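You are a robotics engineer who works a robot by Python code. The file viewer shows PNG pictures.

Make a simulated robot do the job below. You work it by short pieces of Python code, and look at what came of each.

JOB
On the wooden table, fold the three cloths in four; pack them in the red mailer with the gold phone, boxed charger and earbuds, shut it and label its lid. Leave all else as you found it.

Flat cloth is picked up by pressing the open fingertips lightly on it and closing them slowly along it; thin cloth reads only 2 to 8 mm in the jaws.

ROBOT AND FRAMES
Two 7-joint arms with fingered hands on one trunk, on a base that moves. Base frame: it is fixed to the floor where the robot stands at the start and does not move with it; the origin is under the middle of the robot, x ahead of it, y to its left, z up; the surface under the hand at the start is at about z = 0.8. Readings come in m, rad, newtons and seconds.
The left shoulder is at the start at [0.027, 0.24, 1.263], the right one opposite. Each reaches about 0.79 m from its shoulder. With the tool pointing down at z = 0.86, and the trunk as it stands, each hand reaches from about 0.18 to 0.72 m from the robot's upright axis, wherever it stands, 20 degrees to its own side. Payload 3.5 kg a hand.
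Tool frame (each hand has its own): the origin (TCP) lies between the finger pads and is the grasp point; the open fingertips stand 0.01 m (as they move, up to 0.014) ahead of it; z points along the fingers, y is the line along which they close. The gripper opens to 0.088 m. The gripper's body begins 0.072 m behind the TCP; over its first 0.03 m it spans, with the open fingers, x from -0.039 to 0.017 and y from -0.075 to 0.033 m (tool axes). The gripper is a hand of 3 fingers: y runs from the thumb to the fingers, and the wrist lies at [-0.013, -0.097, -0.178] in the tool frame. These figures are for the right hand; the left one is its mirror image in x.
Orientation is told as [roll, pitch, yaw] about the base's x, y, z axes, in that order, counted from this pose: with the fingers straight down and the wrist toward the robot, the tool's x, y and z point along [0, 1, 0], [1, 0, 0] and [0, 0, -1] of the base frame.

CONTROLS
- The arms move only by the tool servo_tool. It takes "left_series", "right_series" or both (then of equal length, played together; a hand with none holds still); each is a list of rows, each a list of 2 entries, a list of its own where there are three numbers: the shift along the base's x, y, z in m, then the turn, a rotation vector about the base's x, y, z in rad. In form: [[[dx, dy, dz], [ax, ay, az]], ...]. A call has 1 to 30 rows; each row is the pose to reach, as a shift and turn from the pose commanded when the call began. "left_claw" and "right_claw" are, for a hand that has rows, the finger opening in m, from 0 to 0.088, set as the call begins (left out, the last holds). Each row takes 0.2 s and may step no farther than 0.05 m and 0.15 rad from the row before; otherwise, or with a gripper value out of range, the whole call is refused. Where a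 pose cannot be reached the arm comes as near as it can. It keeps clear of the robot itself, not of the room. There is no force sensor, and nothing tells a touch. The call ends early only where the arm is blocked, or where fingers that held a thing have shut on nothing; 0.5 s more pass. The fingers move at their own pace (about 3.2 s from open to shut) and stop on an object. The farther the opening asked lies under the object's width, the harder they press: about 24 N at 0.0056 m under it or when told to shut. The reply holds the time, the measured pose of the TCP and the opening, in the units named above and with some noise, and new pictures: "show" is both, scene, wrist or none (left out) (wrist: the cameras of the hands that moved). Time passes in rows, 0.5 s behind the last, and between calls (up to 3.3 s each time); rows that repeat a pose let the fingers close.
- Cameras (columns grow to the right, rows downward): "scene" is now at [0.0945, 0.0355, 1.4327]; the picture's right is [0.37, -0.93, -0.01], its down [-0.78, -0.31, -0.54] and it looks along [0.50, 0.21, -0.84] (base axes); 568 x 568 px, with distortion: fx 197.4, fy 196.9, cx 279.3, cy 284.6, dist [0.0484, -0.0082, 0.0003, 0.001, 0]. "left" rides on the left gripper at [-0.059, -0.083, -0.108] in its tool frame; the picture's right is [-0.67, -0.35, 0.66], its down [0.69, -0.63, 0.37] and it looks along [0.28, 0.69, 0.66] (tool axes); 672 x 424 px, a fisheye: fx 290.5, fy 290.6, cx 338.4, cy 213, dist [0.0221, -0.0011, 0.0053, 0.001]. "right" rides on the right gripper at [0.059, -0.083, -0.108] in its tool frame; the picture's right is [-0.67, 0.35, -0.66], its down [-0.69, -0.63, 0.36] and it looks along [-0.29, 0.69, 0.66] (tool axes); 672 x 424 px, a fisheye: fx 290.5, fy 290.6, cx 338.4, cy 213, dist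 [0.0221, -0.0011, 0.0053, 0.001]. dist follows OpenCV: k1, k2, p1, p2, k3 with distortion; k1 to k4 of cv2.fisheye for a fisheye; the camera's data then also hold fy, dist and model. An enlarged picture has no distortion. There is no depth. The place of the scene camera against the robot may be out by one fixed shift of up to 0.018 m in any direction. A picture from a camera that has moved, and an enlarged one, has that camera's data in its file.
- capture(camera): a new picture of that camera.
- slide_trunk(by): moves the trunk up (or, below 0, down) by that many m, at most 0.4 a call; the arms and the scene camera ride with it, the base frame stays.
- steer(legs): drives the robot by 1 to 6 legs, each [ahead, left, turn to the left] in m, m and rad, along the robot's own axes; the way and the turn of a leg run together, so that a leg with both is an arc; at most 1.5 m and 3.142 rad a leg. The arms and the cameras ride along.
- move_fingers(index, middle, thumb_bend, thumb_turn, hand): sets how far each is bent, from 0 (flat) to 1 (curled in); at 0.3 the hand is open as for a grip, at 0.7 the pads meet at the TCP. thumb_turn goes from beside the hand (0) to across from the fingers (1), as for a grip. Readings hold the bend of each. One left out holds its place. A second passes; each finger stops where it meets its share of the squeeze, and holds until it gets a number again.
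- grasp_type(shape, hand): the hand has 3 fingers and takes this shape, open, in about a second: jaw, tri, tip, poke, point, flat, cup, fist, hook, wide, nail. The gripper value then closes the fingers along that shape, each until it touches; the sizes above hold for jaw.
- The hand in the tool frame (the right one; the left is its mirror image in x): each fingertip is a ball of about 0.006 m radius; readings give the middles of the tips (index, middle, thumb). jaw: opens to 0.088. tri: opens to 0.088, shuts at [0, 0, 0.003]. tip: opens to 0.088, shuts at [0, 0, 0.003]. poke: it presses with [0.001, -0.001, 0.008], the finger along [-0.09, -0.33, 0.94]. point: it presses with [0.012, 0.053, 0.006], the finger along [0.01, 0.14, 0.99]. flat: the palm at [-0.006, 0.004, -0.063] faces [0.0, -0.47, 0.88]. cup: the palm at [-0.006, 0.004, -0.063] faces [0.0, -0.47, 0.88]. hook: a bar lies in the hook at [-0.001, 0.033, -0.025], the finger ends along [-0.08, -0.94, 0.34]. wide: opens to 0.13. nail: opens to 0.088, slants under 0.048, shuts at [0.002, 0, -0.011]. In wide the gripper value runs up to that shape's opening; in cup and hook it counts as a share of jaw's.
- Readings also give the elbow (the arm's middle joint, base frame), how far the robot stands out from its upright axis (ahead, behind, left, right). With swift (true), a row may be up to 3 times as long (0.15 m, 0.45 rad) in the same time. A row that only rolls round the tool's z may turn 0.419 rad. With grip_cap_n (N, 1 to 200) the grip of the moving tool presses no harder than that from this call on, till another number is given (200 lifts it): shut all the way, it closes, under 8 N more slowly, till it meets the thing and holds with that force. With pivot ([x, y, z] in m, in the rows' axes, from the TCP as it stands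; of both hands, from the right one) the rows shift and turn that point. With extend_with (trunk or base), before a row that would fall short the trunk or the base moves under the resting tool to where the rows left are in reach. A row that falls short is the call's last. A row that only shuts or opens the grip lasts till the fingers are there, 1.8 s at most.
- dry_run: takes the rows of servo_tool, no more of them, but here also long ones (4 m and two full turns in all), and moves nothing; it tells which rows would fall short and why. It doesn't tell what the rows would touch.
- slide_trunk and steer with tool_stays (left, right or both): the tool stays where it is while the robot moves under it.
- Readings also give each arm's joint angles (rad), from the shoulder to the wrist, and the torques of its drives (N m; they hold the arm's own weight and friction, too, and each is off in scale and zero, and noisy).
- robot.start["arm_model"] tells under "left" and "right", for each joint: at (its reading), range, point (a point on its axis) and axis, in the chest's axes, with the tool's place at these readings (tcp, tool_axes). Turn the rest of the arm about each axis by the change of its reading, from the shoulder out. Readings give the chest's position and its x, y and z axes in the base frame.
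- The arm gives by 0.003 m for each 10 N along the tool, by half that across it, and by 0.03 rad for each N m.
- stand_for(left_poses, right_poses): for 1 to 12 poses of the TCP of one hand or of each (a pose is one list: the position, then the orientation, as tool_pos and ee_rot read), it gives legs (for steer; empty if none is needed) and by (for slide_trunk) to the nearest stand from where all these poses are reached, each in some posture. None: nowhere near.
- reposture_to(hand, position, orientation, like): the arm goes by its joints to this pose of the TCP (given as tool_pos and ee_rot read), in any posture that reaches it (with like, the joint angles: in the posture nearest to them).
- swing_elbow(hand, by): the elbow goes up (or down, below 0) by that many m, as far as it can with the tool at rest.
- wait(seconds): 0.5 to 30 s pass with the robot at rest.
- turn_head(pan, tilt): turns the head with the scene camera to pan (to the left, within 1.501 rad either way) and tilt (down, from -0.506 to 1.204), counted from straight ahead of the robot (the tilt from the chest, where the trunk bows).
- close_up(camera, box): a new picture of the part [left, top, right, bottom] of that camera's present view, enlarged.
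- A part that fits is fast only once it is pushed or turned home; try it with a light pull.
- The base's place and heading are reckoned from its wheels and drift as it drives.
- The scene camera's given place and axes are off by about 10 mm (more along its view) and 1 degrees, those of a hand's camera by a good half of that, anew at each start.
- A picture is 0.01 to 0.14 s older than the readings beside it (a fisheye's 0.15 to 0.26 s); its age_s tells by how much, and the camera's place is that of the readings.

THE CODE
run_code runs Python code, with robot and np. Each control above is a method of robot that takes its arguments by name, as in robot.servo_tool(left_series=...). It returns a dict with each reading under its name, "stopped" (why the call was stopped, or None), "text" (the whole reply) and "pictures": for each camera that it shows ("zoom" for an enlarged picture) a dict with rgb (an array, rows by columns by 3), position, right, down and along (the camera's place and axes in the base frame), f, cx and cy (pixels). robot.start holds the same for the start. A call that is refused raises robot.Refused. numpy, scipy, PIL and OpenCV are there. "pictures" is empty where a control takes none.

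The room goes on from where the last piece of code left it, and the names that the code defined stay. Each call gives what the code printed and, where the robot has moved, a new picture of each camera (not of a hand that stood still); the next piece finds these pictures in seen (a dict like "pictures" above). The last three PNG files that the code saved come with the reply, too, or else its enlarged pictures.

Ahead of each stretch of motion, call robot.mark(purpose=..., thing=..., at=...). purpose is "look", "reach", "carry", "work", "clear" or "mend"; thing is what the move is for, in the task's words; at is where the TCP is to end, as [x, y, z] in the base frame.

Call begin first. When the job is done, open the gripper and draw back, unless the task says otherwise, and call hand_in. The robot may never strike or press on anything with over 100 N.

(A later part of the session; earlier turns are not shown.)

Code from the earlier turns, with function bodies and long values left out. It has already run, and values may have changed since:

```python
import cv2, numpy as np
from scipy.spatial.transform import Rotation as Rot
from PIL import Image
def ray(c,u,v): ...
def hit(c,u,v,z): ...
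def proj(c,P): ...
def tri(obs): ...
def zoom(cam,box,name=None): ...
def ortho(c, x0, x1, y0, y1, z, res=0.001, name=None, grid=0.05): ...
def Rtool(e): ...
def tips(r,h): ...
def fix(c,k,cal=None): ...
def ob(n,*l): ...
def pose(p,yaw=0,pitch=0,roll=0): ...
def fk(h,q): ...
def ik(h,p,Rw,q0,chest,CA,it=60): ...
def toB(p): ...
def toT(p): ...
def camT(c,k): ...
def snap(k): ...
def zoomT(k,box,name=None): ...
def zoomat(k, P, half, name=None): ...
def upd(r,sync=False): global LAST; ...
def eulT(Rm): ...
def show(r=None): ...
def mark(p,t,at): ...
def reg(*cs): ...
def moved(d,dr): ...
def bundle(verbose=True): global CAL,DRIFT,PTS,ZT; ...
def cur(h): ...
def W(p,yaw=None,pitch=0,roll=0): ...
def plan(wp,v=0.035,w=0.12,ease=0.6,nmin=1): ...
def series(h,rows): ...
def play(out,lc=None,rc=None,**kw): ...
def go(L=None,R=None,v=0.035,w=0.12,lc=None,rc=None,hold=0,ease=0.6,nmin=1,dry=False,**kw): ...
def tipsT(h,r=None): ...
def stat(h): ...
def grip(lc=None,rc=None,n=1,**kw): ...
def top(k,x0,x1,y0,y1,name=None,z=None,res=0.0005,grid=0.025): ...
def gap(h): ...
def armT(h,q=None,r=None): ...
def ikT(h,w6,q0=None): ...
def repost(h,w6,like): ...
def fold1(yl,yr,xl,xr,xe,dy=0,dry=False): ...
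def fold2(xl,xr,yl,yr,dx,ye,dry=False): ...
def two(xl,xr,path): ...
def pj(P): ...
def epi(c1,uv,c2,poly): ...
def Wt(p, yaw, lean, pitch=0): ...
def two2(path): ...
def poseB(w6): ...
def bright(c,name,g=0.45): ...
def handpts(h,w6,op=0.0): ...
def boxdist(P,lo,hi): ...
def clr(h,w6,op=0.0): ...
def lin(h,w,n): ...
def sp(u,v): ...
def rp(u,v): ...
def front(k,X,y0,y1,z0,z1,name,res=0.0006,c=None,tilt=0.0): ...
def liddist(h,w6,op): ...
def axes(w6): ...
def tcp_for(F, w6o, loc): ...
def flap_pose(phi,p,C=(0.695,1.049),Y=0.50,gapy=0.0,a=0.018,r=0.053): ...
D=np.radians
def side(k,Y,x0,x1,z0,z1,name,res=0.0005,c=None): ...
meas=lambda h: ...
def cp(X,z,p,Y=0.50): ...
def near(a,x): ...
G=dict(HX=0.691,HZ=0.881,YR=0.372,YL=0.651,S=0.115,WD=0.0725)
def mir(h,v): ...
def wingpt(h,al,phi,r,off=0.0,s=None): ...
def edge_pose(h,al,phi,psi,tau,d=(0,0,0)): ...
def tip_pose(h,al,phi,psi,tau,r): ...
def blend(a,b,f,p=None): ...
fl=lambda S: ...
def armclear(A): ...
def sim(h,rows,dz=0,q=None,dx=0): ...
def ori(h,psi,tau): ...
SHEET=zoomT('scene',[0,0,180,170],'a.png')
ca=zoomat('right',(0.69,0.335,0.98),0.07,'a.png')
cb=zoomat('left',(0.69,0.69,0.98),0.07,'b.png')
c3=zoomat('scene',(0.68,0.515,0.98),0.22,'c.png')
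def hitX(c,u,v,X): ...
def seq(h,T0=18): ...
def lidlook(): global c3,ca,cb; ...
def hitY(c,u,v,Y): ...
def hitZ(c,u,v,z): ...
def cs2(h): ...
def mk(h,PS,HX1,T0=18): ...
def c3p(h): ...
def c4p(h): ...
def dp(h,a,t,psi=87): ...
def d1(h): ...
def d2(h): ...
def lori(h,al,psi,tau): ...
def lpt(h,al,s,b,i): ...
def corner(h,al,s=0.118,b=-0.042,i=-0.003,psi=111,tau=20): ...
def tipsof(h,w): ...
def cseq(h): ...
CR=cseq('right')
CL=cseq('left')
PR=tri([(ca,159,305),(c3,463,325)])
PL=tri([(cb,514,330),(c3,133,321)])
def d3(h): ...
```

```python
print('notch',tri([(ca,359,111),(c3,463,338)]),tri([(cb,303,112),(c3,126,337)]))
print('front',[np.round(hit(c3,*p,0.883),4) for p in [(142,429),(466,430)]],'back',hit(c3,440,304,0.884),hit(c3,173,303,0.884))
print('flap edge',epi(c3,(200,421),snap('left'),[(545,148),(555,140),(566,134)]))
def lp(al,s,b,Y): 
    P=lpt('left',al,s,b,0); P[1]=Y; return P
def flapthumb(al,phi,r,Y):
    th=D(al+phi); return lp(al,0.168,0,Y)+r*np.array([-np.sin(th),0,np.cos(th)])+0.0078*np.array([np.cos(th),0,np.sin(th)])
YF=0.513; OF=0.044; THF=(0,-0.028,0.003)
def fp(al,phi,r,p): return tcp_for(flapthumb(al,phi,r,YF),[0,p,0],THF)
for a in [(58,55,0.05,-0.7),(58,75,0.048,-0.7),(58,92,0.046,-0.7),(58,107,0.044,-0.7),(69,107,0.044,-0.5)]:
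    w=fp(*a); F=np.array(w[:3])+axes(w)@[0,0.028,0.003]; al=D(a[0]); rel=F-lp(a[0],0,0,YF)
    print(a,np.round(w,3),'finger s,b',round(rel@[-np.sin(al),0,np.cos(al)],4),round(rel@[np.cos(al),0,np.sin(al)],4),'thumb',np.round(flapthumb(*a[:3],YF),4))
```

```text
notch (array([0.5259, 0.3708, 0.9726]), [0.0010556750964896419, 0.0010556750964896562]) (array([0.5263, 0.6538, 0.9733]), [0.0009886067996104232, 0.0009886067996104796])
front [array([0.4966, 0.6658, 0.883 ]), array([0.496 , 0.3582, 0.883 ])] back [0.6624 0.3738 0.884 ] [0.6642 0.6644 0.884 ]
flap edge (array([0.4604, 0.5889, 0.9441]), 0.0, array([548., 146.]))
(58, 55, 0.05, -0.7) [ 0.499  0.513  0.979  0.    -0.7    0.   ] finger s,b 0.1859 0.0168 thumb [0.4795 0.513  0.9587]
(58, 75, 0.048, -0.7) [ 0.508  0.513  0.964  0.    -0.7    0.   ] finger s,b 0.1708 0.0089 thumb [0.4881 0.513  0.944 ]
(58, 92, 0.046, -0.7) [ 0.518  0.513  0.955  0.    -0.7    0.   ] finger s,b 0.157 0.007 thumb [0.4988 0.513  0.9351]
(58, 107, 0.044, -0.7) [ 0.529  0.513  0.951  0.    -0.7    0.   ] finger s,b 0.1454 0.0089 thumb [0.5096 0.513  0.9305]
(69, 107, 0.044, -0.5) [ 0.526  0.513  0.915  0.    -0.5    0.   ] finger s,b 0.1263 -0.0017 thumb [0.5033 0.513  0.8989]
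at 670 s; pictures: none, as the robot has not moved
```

```python
G['HX']=0.668
l0=list(near(cur('left'),[0,0,0,-0.5,-0.9,-0.6])); pre=fp(57.5,50,0.052,-0.72); pre[2]+=0.006; pre[0]-=0.006
Lt=[[l0[0]-0.004,l0[1]+0.04,l0[2]+0.012,*l0[3:]],blend(l0,pre,0.4,(0.51,0.70,1.0)),blend(l0,pre,0.8,(0.475,0.61,1.015)),pre]
Lf=[fp(57.5,60,0.05,-0.72),fp(57.5,76,0.048,-0.71),fp(57.5,92,0.046,-0.70),fp(57.5,107,0.044,-0.675)]
Lc=[fp(63,107,0.044,-0.77),fp(69,106,0.044,-0.87)]
# clearance of the hand to the lid and flap on the way round
def lidclear(h,w,op,al=57.3,phi=57):
    P=handpts(h,w,op); H=np.array([G['HX'],G['HZ']]); Cc=H+0.168*np.array([-np.sin(D(al)),np.cos(D(al))]); E=Cc+0.072*np.array([-np.sin(D(al+phi)),np.cos(D(al+phi))])
    def sd(p,a,b): t=np.clip((p-a)@(b-a)/((b-a)@(b-a)),0,1); return np.linalg.norm(p-a-t*(b-a))
    return round(min(np.hypot(min(sd(p[[0,2]],H,Cc),sd(p[[0,2]],Cc,E)),max(0,p[1]-0.657,0.367-p[1])) for p in P),3)
o=plan({'left':Lt},v=0.025)['left']; print([lidclear('left',w,OF) for w in o])
s=sim('left',plan({'left':Lt+Lf+Lc})['left']); print(min(x[0] for x in s),max(x[1] for x in s),np.round(s[-1][2],2),np.round(s[-1][3],2))
t=go(L=Lt+Lf+Lc,dry=True)
if 'every row' in t:
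    mark('reach','red mailer',pre[:3])
    go(L=Lt,v=[0.02,0.035,0.035,0.03],w=0.12,lc=OF)
    lidlook()
```

```text
[np.float64(0.014), np.float64(0.017), np.float64(0.023), np.float64(0.03), np.float64(0.038), np.float64(0.045), np.float64(0.047), np.float64(0.045), np.float64(0.039), np.float64(0.041), np.float64(0.045), np.float64(0.044), np.float64(0.041), np.float64(0.036), np.float64(0.03), np.float64(0.025), np.float64(0.019)]
0.04693621545323792 0.03590399707086514 [ 0.37  0.39 -0.87  2.08 -0.51 -1.4   1.59] [0.19 0.77 0.9 ]
19 rows: left hand would fall short: row 10, 11, 12, 13 (row 10: joint 4 at its end (1 is at the shoulder); short by 0.01 m and 0.035 rad; another posture of the arm reaches the last pose; with extend_with the robot looks for a place from which the rows are in reach)
left fingertips at the last pose, as now bent (base frame): [[0.558, 0.24, 0.938], [0.556, 0.254, 0.938], [0.524, 0.242, 0.901]]
at 670 s; pictures: scene
```

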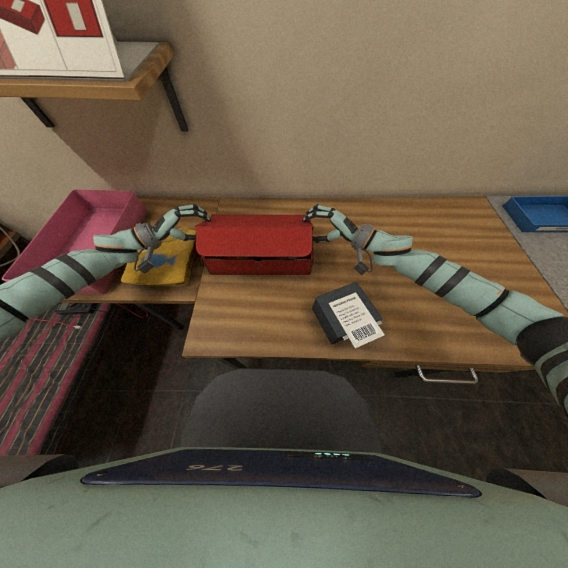

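```python
Lt=[[l0[0]-0.002,l0[1]+0.04,l0[2]+0.018,*l0[3:]],blend(l0,pre,0.35,(0.555,0.67,1.01)),blend(l0,pre,0.75,(0.53,0.56,1.03)),pre]
o=plan({'left':Lt},v=0.025)['left']; print([float(lidclear('left',w,OF)) for w in o])
s=sim('left',plan({'left':Lt+Lf+Lc})['left']); print(min(x[0] for x in s),max(x[1] for x in s),[round(float(x[2][3]),2) for x in s],np.round(s[-1][3],2))
t=go(L=Lt+Lf+Lc,dry=True)
if 'every row' in t:
    mark('reach','red mailer',pre[:3])
    go(L=Lt,v=[0.02,0.035,0.035,0.03],w=0.12,lc=OF)
    lidlook()
```

```text
[0.015, 0.019, 0.027, 0.035, 0.037, 0.026, 0.019, 0.018, 0.021, 0.026, 0.031, 0.035, 0.036, 0.033, 0.028, 0.023, 0.019]
0.0679070389043287 0.00020854273417505098 [1.48, 1.47, 1.49, 1.6, 1.75, 1.92, 2.05, 2.19, 2.3, 2.37, 2.39, 2.37, 2.32, 2.23, 2.16, 2.14, 2.11, 2.08] [0.24 0.8  0.94]
18 rows: every row is in reach
left fingertips at the last pose, as now bent (base frame): [[0.558, 0.24, 0.938], [0.556, 0.254, 0.938], [0.524, 0.242, 0.901]]
z cmd 0.9319 meas 0.9310 w 0.0422 tips [[0.0065, 0.0272, 0.0035], [-0.0088, 0.0269, 0.0025], [0.0004, -0.0279, 0.0038]] tau [6.7, 5.62, 4.37, 2.81, 0.04, 0.35, -0.07] eul [ 0.527 -0.909  0.626]
[[0.57, 0.3876, 0.9526], [0.5823, 0.3795, 0.9482], [0.5477, 0.3651, 0.9071]] [0.247 0.021 0.998]
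z cmd 0.9908 meas 0.9894 w 0.0434 tips [[-0.0054, 0.0279, 0.0032], [0.0091, 0.0268, 0.0026], [-0.0004, -0.0287, 0.003]] tau [7.38, 1.34, 2.58, 3.78, -0.39, -0.08, -0.07] eul [-0.002 -0.719 -0.   ]
[[0.5114, 0.5067, 1.0054], [0.5102, 0.5212, 1.0051], [0.4687, 0.5117, 0.9682]] [0.251 0.777 0.929]
at 675 s; pictures: scene, left, a.png, b.png, c.png
```

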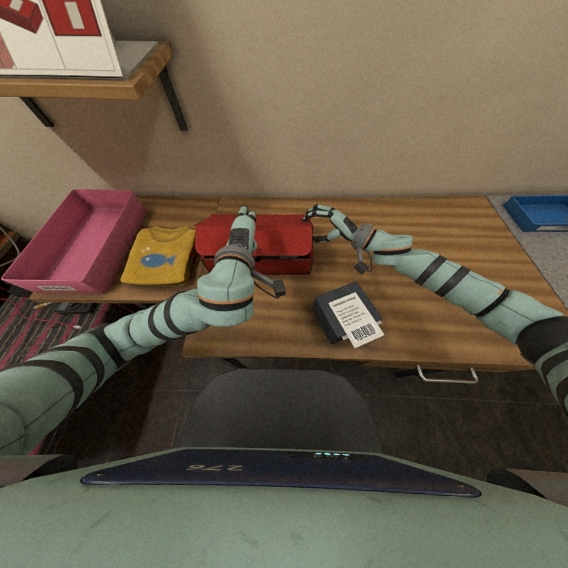

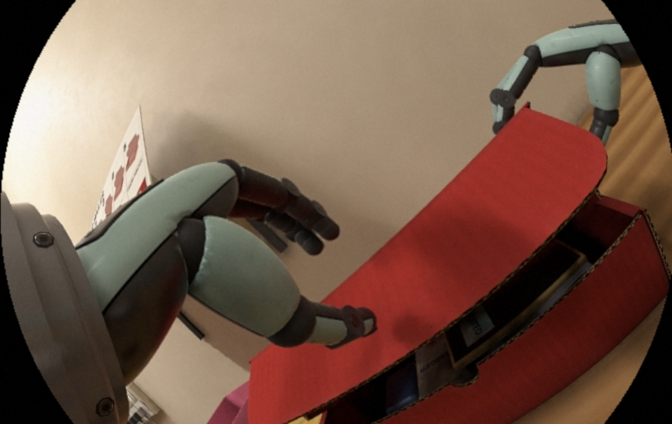

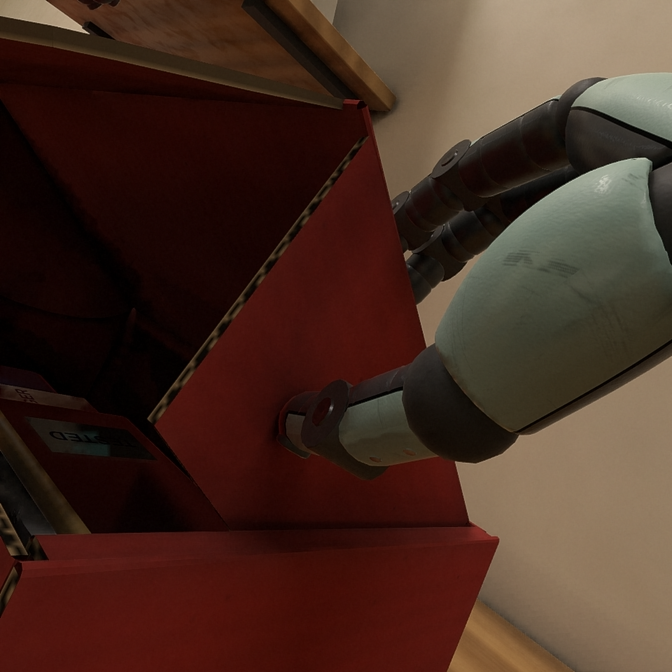

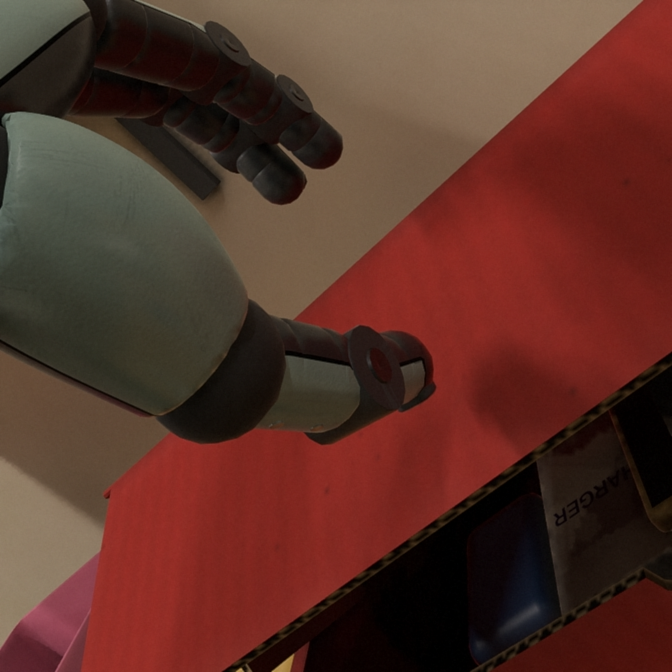

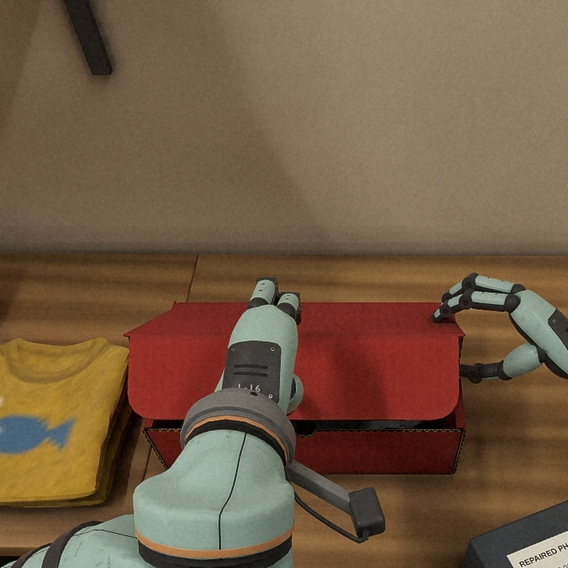

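```python
mark('work','red mailer',Lc[-1][:3])
go(L=Lf,v=0.012,w=0.08)
lidlook()
side('right',0.373,0.44,0.70,0.82,1.02,'a.png',res=0.0004)
```

```text
z cmd 0.9319 meas 0.9309 w 0.0418 tips [[0.0061, 0.0256, 0.0029], [-0.0088, 0.0269, 0.0025], [-0.0007, -0.0283, 0.0027]] tau [7.13, 5.29, 4.47, 3.28, 0.13, 0.48, 0.08] eul [ 0.525 -0.909  0.628]
[[0.5694, 0.3866, 0.9514], [0.5823, 0.3798, 0.9481], [0.5482, 0.3638, 0.9069]] [0.247 0.021 0.998]
z cmd 0.9518 meas 0.9513 w 0.045 tips [[-0.0054, 0.0279, 0.0032], [0.0091, 0.0268, 0.0026], [0.0015, -0.0296, 0.0023]] tau [8.02, 2.0, 2.86, 3.02, -0.38, 0.19, 0.02] eul [ 0.003 -0.67  -0.004]
[[0.551, 0.5074, 0.9661], [0.5498, 0.5219, 0.9659], [0.5053, 0.5145, 0.9311]] [0.263 0.788 0.941]
at 676 s; pictures: scene, left, b.png, c.png, a.png
```

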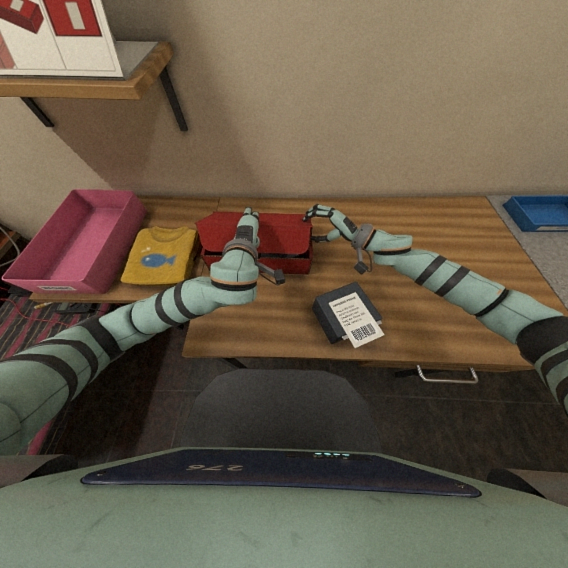

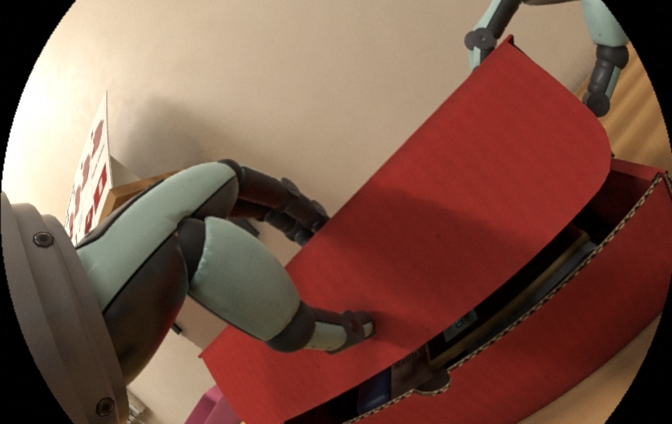

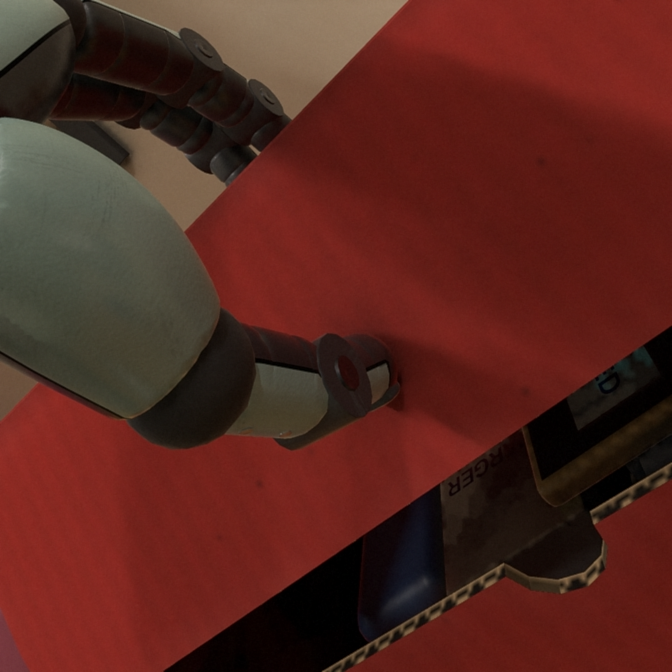

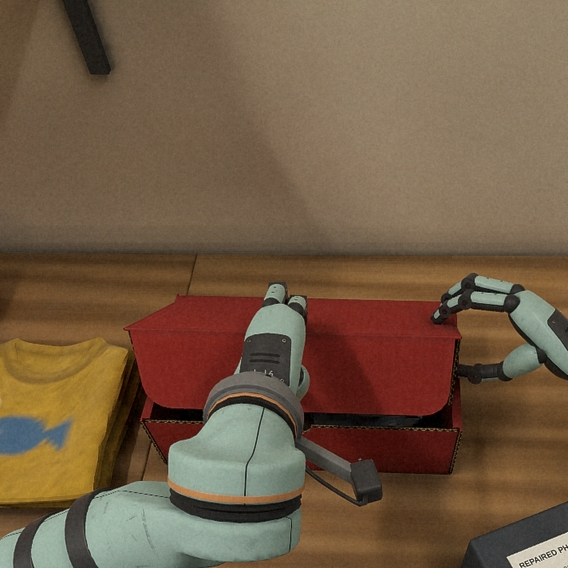

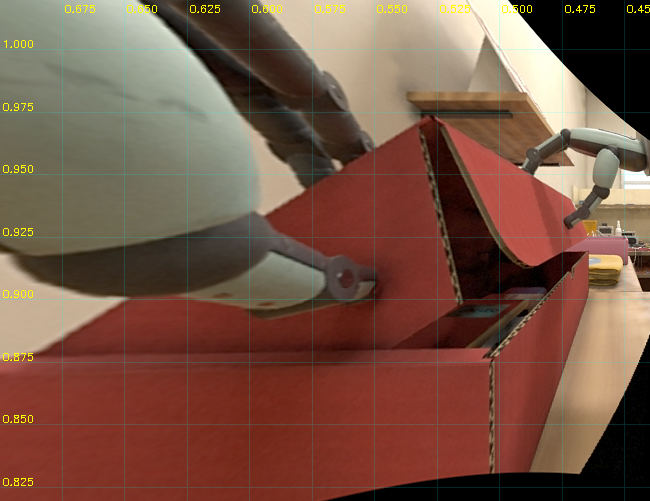

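```python
cl=snap('left'); cr=snap('right')
FL,FR=[hit(c3,*p,0.883) for p in [(139,420),(462,430)]]; print('front',FL,FR)
print('notch',tri([(cl,510,36),(c3,462,339)]),tri([(cl,199,356),(c3,124,329)]))
edge=[(285,421),(340,397),(400,362),(450,327),(500,289),(550,246),(595,196)]
for uv in [(180,409),(330,412),(410,414)]: print('edge',epi(c3,uv,cl,edge))
wall=[(355,422),(400,398),(450,368),(500,333),(550,292),(600,245),(660,178)]
for uv in [(170,421),(330,427),(410,428)]: print('wall',epi(c3,uv,cl,wall))
print(tipsT('left'))
```

```text
front [0.5078 0.6699 0.883 ] [0.4965 0.3613 0.883 ]
notch (array([0.5247, 0.3731, 0.9731]), [0.0015246049767110828, 0.0015246049767111828]) (array([0.5362, 0.6559, 0.9723]), [0.00026349564666563026, 0.00026349564666571494])
edge (array([0.5126, 0.6263, 0.8974]), 0.0022, array([285., 421.]))
edge (array([0.4988, 0.4846, 0.9073]), 0.0, array([450., 327.]))
edge (array([0.4966, 0.4119, 0.9074]), 0.0001, array([581., 212.]))
wall (array([0.5917, 0.6837, 0.7824]), 0.0081, array([355., 422.]))
wall (array([0.4934, 0.4853, 0.8918]), 0.0, array([471., 353.]))
wall (array([0.4943, 0.4107, 0.8889]), 0.0001, array([603., 241.]))
[[0.551  0.5074 0.9661]
 [0.5498 0.5219 0.9659]
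 [0.5053 0.5145 0.9311]]
at 676 s; pictures: none, as the robot has not moved
```

```python
FTF=np.array([0.002,0.028,0.003])
w=cur('left'); F0=w[:3]+axes(w)@FTF; print(F0)
w1=tcp_for(F0+[-0.001,0,-0.002],[0,-0.80,0],FTF); w2=tcp_for(F0+[-0.002,0,-0.004],[0,-0.94,0],FTF)
print(np.round(w2,3),np.array(w2[:3])+axes(w2)@THF)
t=go(L=[w1,w2],dry=True)
if 'every row' in t:
    go(L=[w1,w2],v=0.01,w=0.06)
    stat('left'); print(tipsT('left'),toT(LAST['left_elbow']))
    cb=zoomat('left',(0.505,0.47,0.90),0.06,'b.png'); c3=zoomat('scene',(0.58,0.515,0.90),0.17,'c.png')
    side('right',0.373,0.44,0.62,0.84,1.0,'a.png',res=0.0003,c=zoomat('right',(0.51,0.38,0.92),0.05))
```

```text
[0.5508 0.515  0.9669]
[ 0.53   0.513  0.942  0.    -0.94   0.   ] [0.5157 0.513  0.9177]
3 rows: every row is in reach
left fingertips at the last pose, as now bent (base frame): [[0.573, 0.242, 0.962], [0.571, 0.255, 0.962], [0.537, 0.244, 0.916]]
z cmd 0.9421 meas 0.9414 w 0.0432 tips [[-0.0054, 0.0279, 0.0032], [0.0103, 0.028, 0.0039], [-0.0007, -0.0282, 0.0013]] tau [7.79, 2.06, 2.73, 2.99, -0.04, 0.19, 0.02] eul [ 0.009 -0.932 -0.007]
[[0.5488 0.5075 0.9619]
 [0.5495 0.5232 0.9616]
 [0.5139 0.5125 0.918 ]] [0.2537 0.802  0.941 ]
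at 678 s; pictures: scene, left, b.png, c.png, a.png
```

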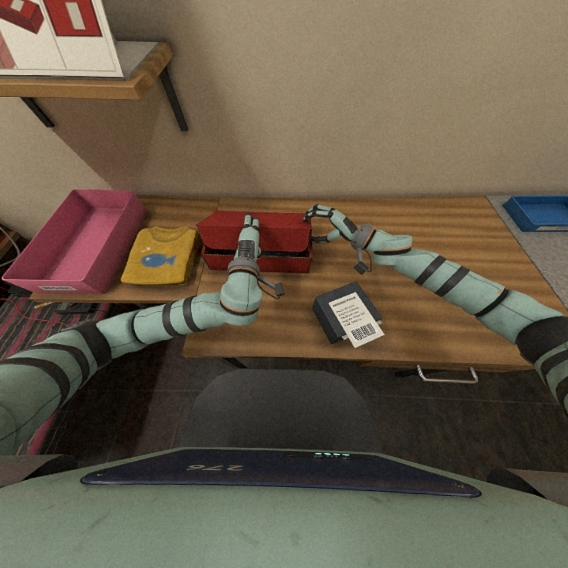

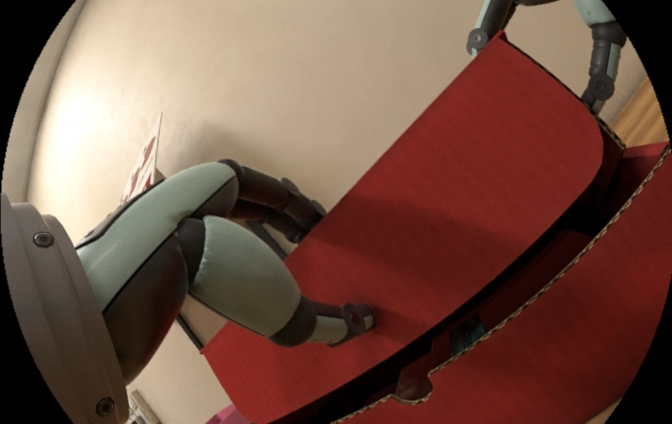

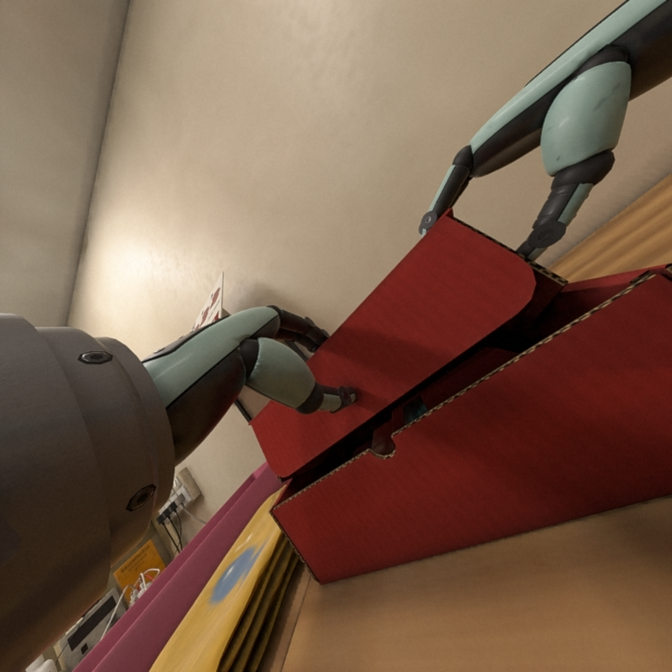

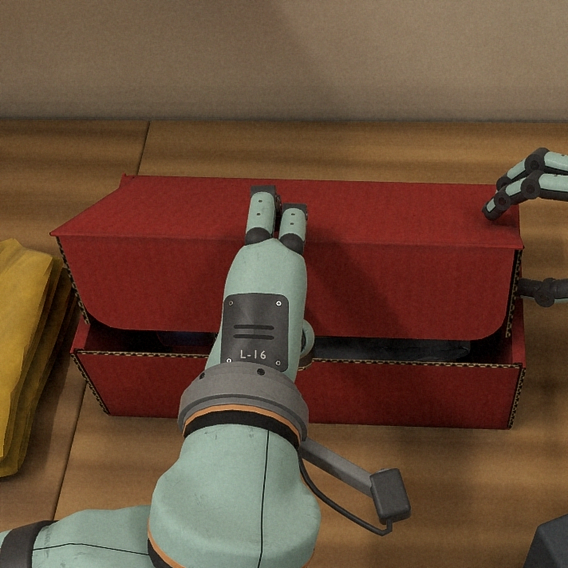

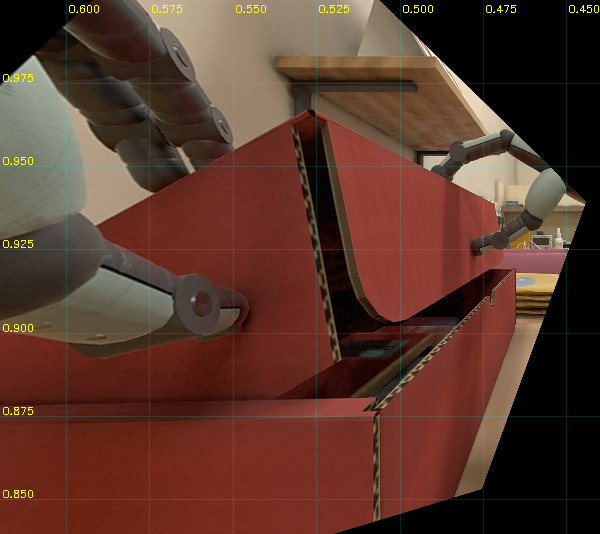

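```python
FL,FR=[hit(c3,*p,0.883) for p in [(69,349),(525,365)]]; print('front',FL,FR)
Hx=(FL[0]+FR[0])/2+0.172; print(Hx)
def about(w,dal,H):
    Rm=Rot.from_euler('y',-D(dal)); Hh=np.array([H[0],w[1],H[1]])
    return [*(Hh+Rm.apply(np.array(w[:3])-Hh)),w[3],w[4]-D(dal),w[5]]
w0=cur('left'); r0=list(near(cur('right'),[0,0,0,0.5,-0.9,0.6]))
Lc=[list(w0),about(w0,3,(Hx,0.882)),about(w0,9.5,(Hx,0.882))]
Rc=[[r0[0],r0[1]-0.018,r0[2]+0.004,*r0[3:]],[r0[0],r0[1]-0.04,r0[2]+0.015,*r0[3:]],[r0[0],r0[1]-0.06,r0[2]+0.035,*r0[3:]]]
print(np.round(Lc[-1],3),np.array(Lc[-1][:3])+axes(Lc[-1])@THF)
t=go(L=Lc,R=Rc,dry=True,v=0.012)
if 'every row' in t:
    go(L=Lc,R=Rc,v=[0.014,0.012,0.008],w=0.04)
    stat('left'); print(tipsT('left'),toT(LAST['left_elbow']))
    c3=zoomat('scene',(0.58,0.515,0.90),0.17,'c.png')
    ca=zoomat('right',(0.52,0.42,0.90),0.06,'a.png')
```

```text
front [0.5136 0.6703 0.883 ] [0.5006 0.3619 0.883 ]
0.6790667502969592
[ 0.522  0.513  0.917  0.    -1.106  0.   ] [0.5121 0.513  0.8903]
7 rows: every row is in reach
left fingertips at the last pose, as now bent (base frame): [[0.561, 0.24, 0.939], [0.56, 0.255, 0.939], [0.535, 0.242, 0.89]]
right fingertips at the last pose, as now bent (base frame): [[0.613, 0.066, 0.987], [0.625, 0.06, 0.983], [0.591, 0.041, 0.943]]
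z cmd 0.9166 meas 0.9159 w 0.0446 tips [[-0.0054, 0.0279, 0.0032], [0.0092, 0.0276, 0.0026], [0.0003, -0.0286, 0.0011]] tau [6.95, 2.21, 3.21, 3.39, -0.27, -0.35, -0.13] eul [ 0.003 -1.101 -0.004]
[[0.5369 0.5069 0.9393]
 [0.5363 0.5215 0.9393]
 [0.5095 0.5127 0.8899]] [0.2426 0.8021 0.934 ]
at 681 s; pictures: scene, right, left, c.png, a.png
```

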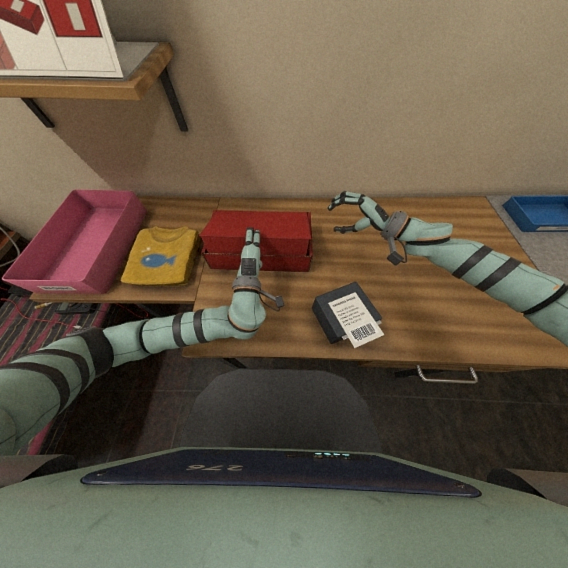

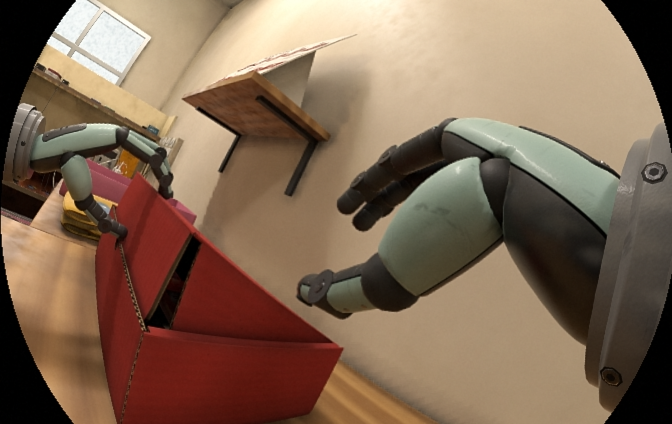

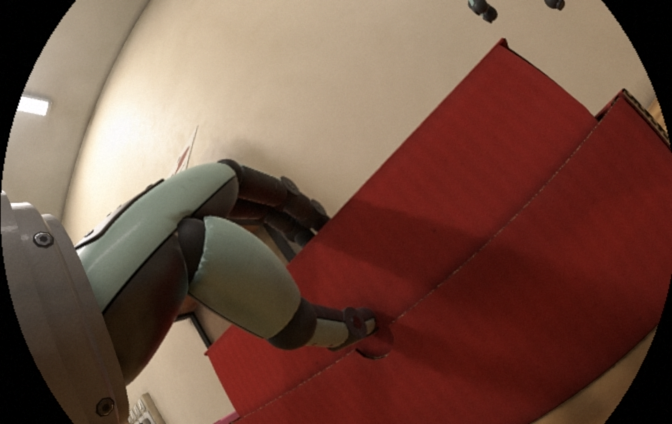

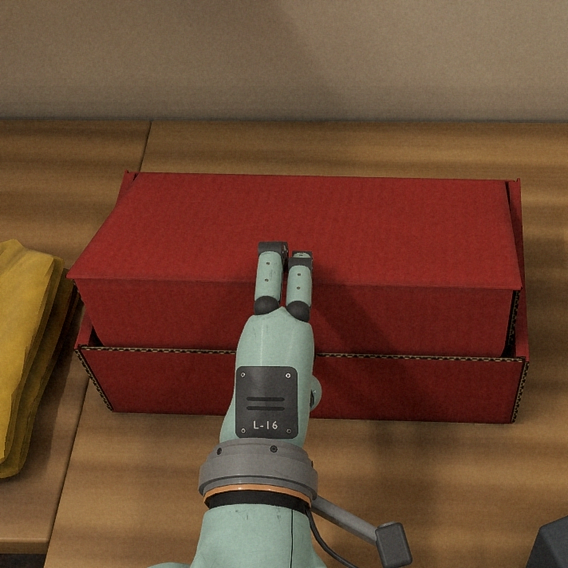

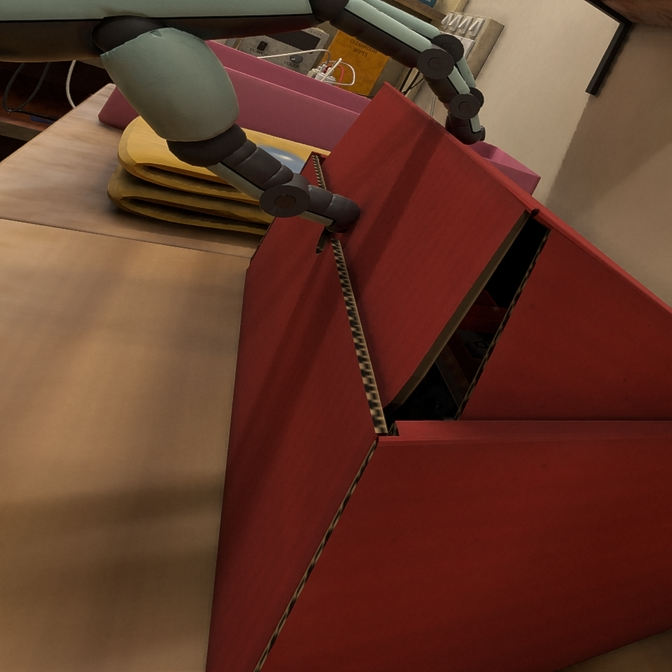

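```python
w=cur('left'); F0=w[:3]+axes(w)@FTF; print(F0)
def fpose(X,z,p): return tcp_for([X,F0[1],z],[0,p,0],FTF)
Lp=[fpose(F0[0],F0[2]-0.001,-0.82),fpose(F0[0]-0.004,0.924,-0.6),fpose(F0[0]-0.007,0.906,-0.45),fpose(F0[0]-0.008,0.8895,-0.38)]
for x in Lp: print(np.round(x,3),np.round(np.array(x[:3])+axes(x)@THF,4))
t=go(L=Lp,dry=True,v=0.012,w=0.09)
if 'every row' in t:
    mark('work','red mailer',Lp[-1][:3])
    go(L=Lp,v=0.011,w=0.09)
    stat('left'); print(tipsT('left'),toT(LAST['left_elbow']))
    c3=zoomat('scene',(0.58,0.515,0.88),0.17,'c.png')
    ca=zoomat('right',(0.53,0.42,0.88),0.06,'a.png')
```

```text
[0.5372 0.515  0.9403]
[ 0.516  0.513  0.921  0.    -0.82   0.   ] [0.499  0.513  0.8984]
[ 0.508  0.513  0.911  0.    -0.6    0.   ] [0.487  0.513  0.8924]
[ 0.504  0.513  0.897  0.    -0.45   0.   ] [0.4798 0.513  0.8816]
[ 0.502  0.513  0.882  0.    -0.38   0.   ] [0.4772 0.513  0.8687]
10 rows: every row is in reach
left fingertips at the last pose, as now bent (base frame): [[0.553, 0.24, 0.888], [0.552, 0.254, 0.888], [0.5, 0.239, 0.868]]
z cmd 0.8819 meas 0.8810 w 0.0436 tips [[-0.0054, 0.0279, 0.0032], [0.0098, 0.0273, 0.0041], [-0.0001, -0.028, 0.0017]] tau [6.27, 1.9, 1.96, 3.28, 0.14, -0.1, -0.09] eul [ 0.002 -0.382 -0.007]
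[[0.5296 0.5068 0.8884]
 [0.5295 0.522  0.8874]
 [0.4772 0.5125 0.869 ]] [0.2382 0.7774 0.921 ]
at 683 s; pictures: scene, left, c.png, a.png
```

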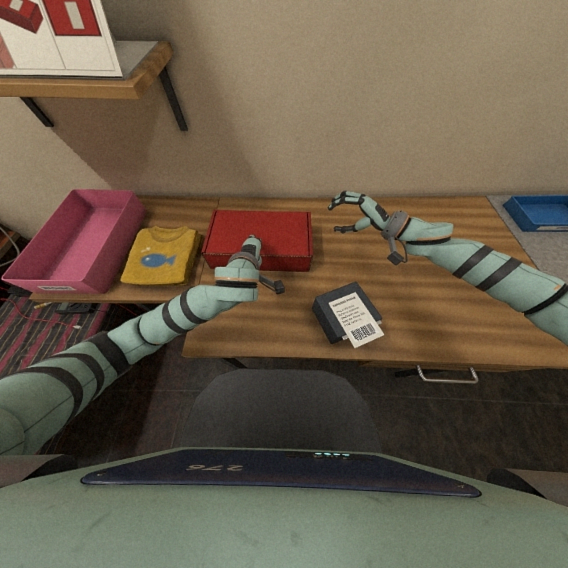

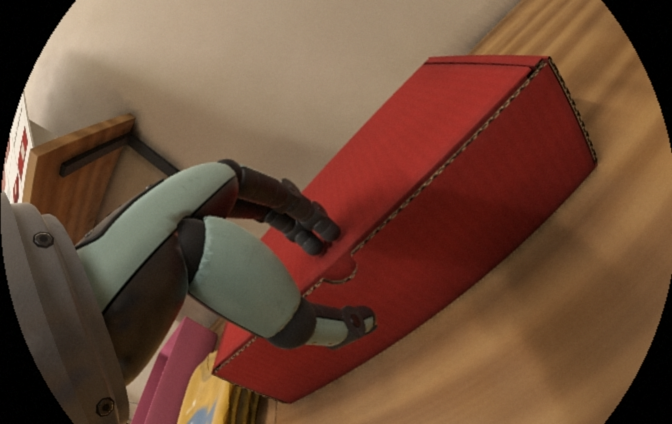

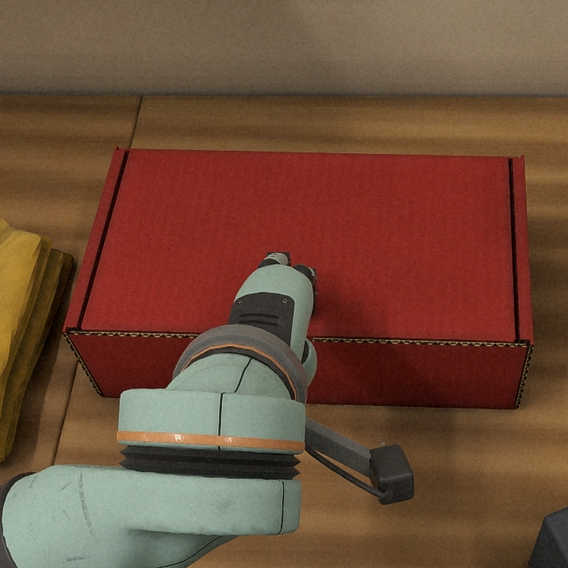

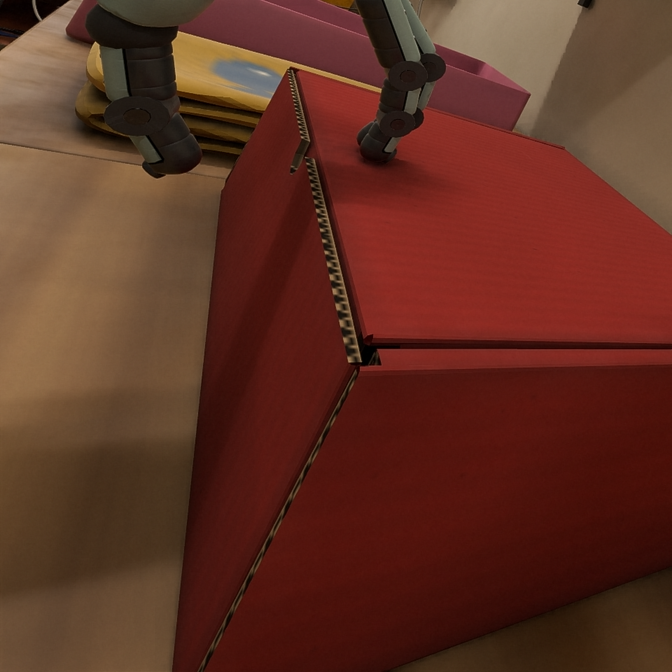

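```python
go(L=[fpose(F0[0]-0.008,0.8852,-0.38)],v=0.004)
stat('left'); print(tipsT('left'))
ca=zoomat('right',(0.51,0.39,0.88),0.03,'a.png')
```

```text
z cmd 0.8776 meas 0.8771 w 0.0436 tips [[-0.0054, 0.0279, 0.0032], [0.0087, 0.0262, 0.0031], [-0.0001, -0.028, 0.0017]] tau [6.16, 0.52, 1.52, 3.34, 0.23, 0.11, -0.02] eul [-0.    -0.382 -0.006]
[[0.5297 0.5067 0.8845]
 [0.5282 0.5208 0.884 ]
 [0.4773 0.5123 0.8651]]
at 684 s; pictures: scene, left, a.png
```

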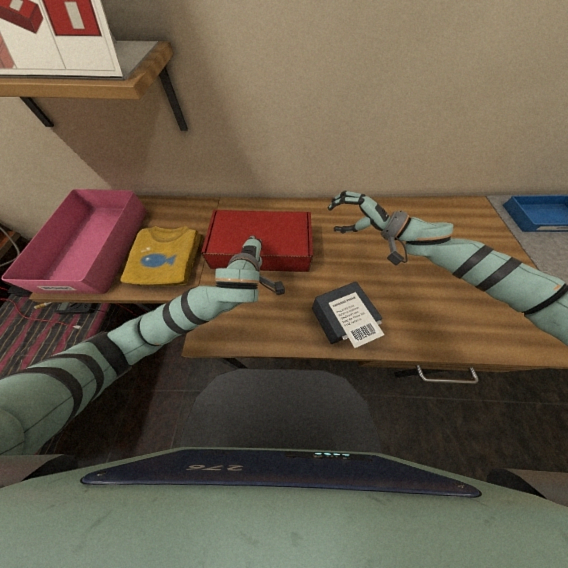

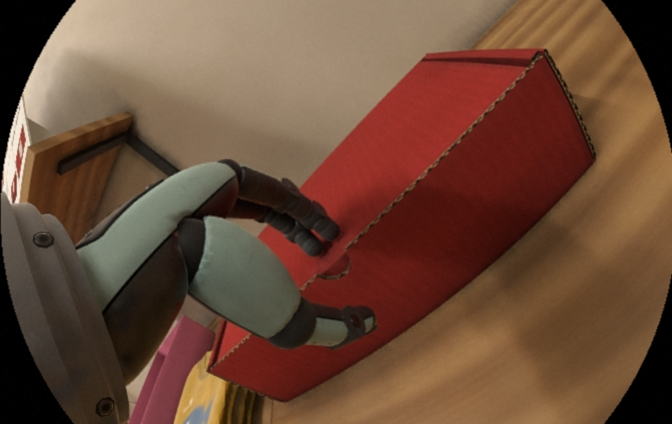

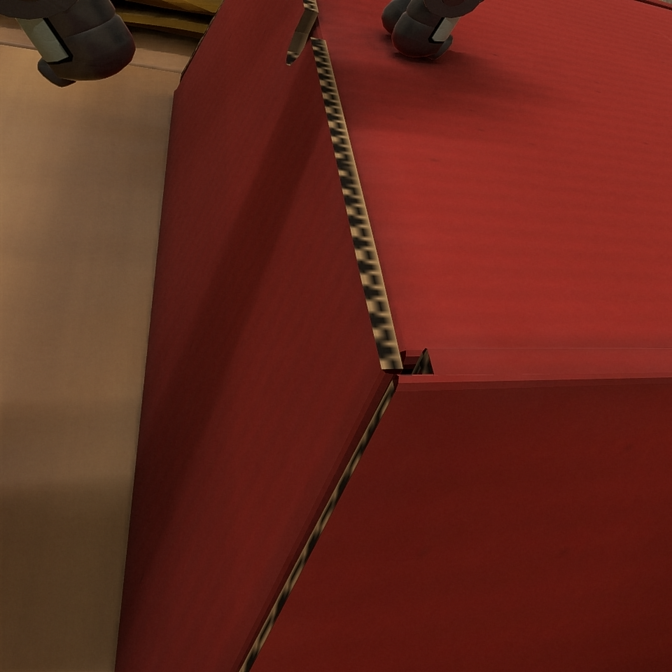

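```python
mark('clear','red mailer',(0.505,0.56,0.94))
go(L=[fpose(F0[0]-0.008,0.90,-0.38),W((0.505,0.535,0.935),0,-0.36)],v=[0.01,0.025])
ca=zoomat('right',(0.51,0.39,0.88),0.03,'a.png')
c3=zoomat('scene',(0.58,0.515,0.88),0.17,'c.png')
top('scene',0.24,0.46,0.17,0.41,'b.png',z=0.877,res=0.0003)
```

```text
at 685 s; pictures: scene, left, a.png, c.png, b.png
```

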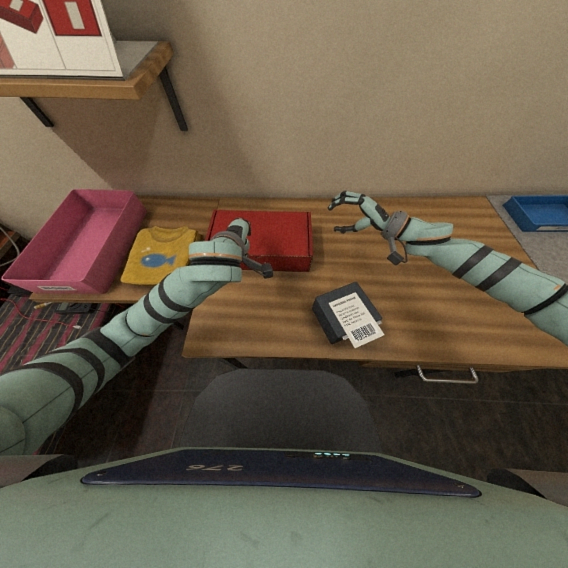

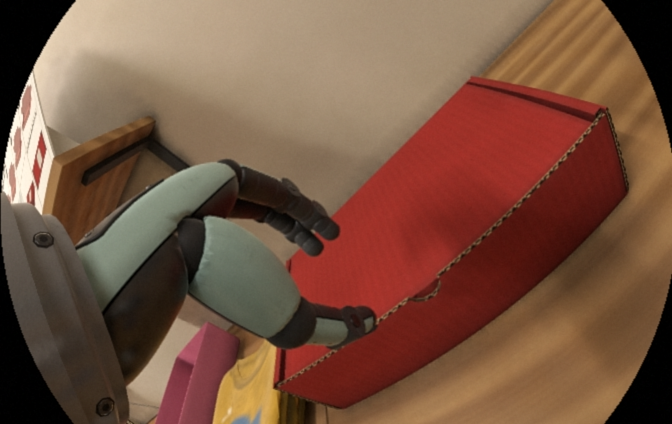

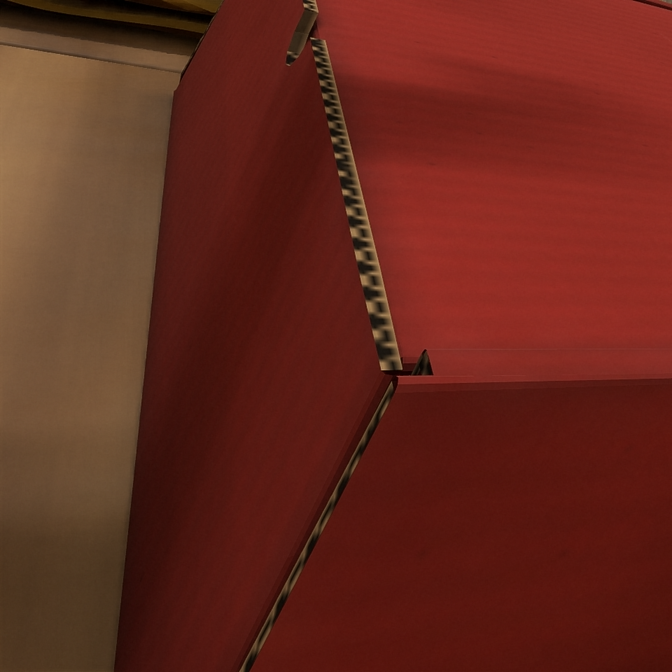

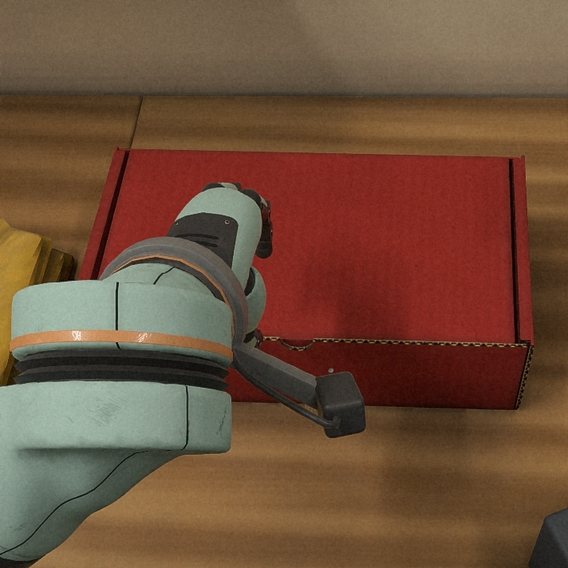

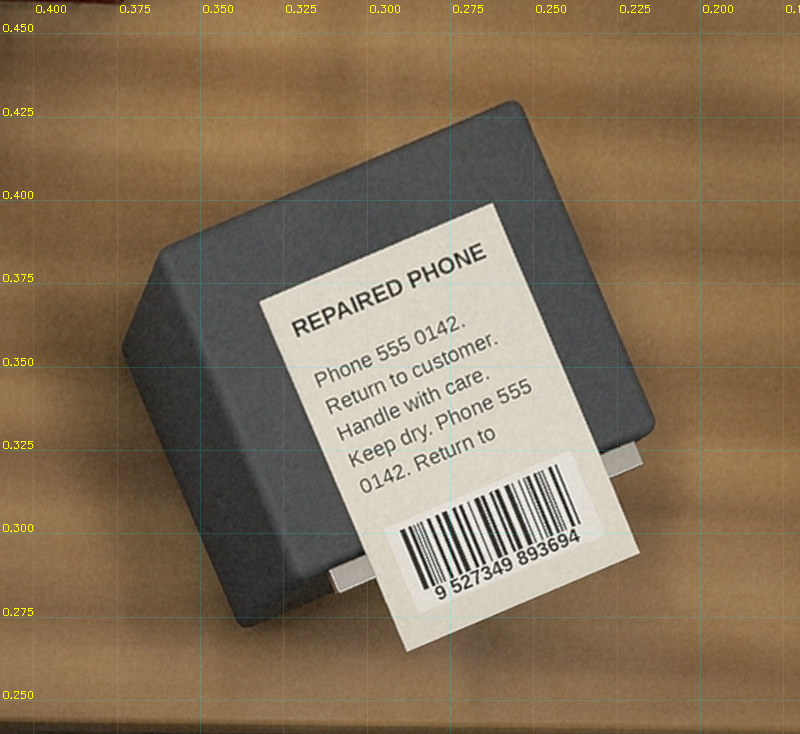

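```python
Hm=cv2.getPerspectiveTransform(np.float32([(367,354),(474,354),(490,430),(385,430)]),np.float32([(0,0),(1,0),(1,1),(0,1)]))
print('sheet label (u right, v toward front)',cv2.perspectiveTransform(np.float32([[(416,369),(444,369),(454,417),(427,417)]]),Hm).round(3))
BC=[hit(c3,*p,0.883) for p in [(116,148),(525,156),(533,345)]]; print(np.round(BC,4))
cs=zoomT('scene',[0,0,1,1]) if 0 else None
im=Image.fromarray(SHEET['rgb'][335:450,350:505]).resize((930,690),Image.BICUBIC); im.save('a.png')
LY=0.397; ld=np.array([np.cos(LY),np.sin(LY),0]); LE0=np.array([0.2794,0.253,0.877])
pick=W(LE0+0.010*ld,LY,-1.5); prepick=W(LE0-0.04*ld,LY,-1.5)
place=W((0.555,0.51,0.922),-0.04,-1.19)
def lpress(X,Y,z,psi,tau): return tcp_for([X,Y,z],[-(np.pi/2-D(tau)),0,np.pi/2-D(psi)],(0.009,0.006,0.003))
for psi,tau in ((60,40),(75,45)):
    r=robot.stand_for(left_poses=[[*poseB(lpress(0.645,0.515,0.889,psi,tau))]] if 0 else [list(map(float,np.ravel(poseB(lpress(0.645,0.515,0.889,psi,tau)))))],right_poses=[list(map(float,np.ravel(poseB(w)))) for w in (prepick,pick,place)])
    print(r['text'])
r=robot.stand_for(right_poses=[list(map(float,np.ravel(poseB(w)))) for w in (prepick,pick)]); print(r['text'])
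```

```text
sheet label (u right, v toward front) [[[0.426 0.194]
  [0.689 0.194]
  [0.684 0.826]
  [0.428 0.826]]]
[[0.6871 0.6613 0.883 ]
 [0.6778 0.3543 0.883 ]
 [0.5044 0.361  0.883 ]]
legs: []
by: 0.0
legs: []
by: 0.0
legs: []
by: 0.0
at 685 s; pictures: scene, a.png
```

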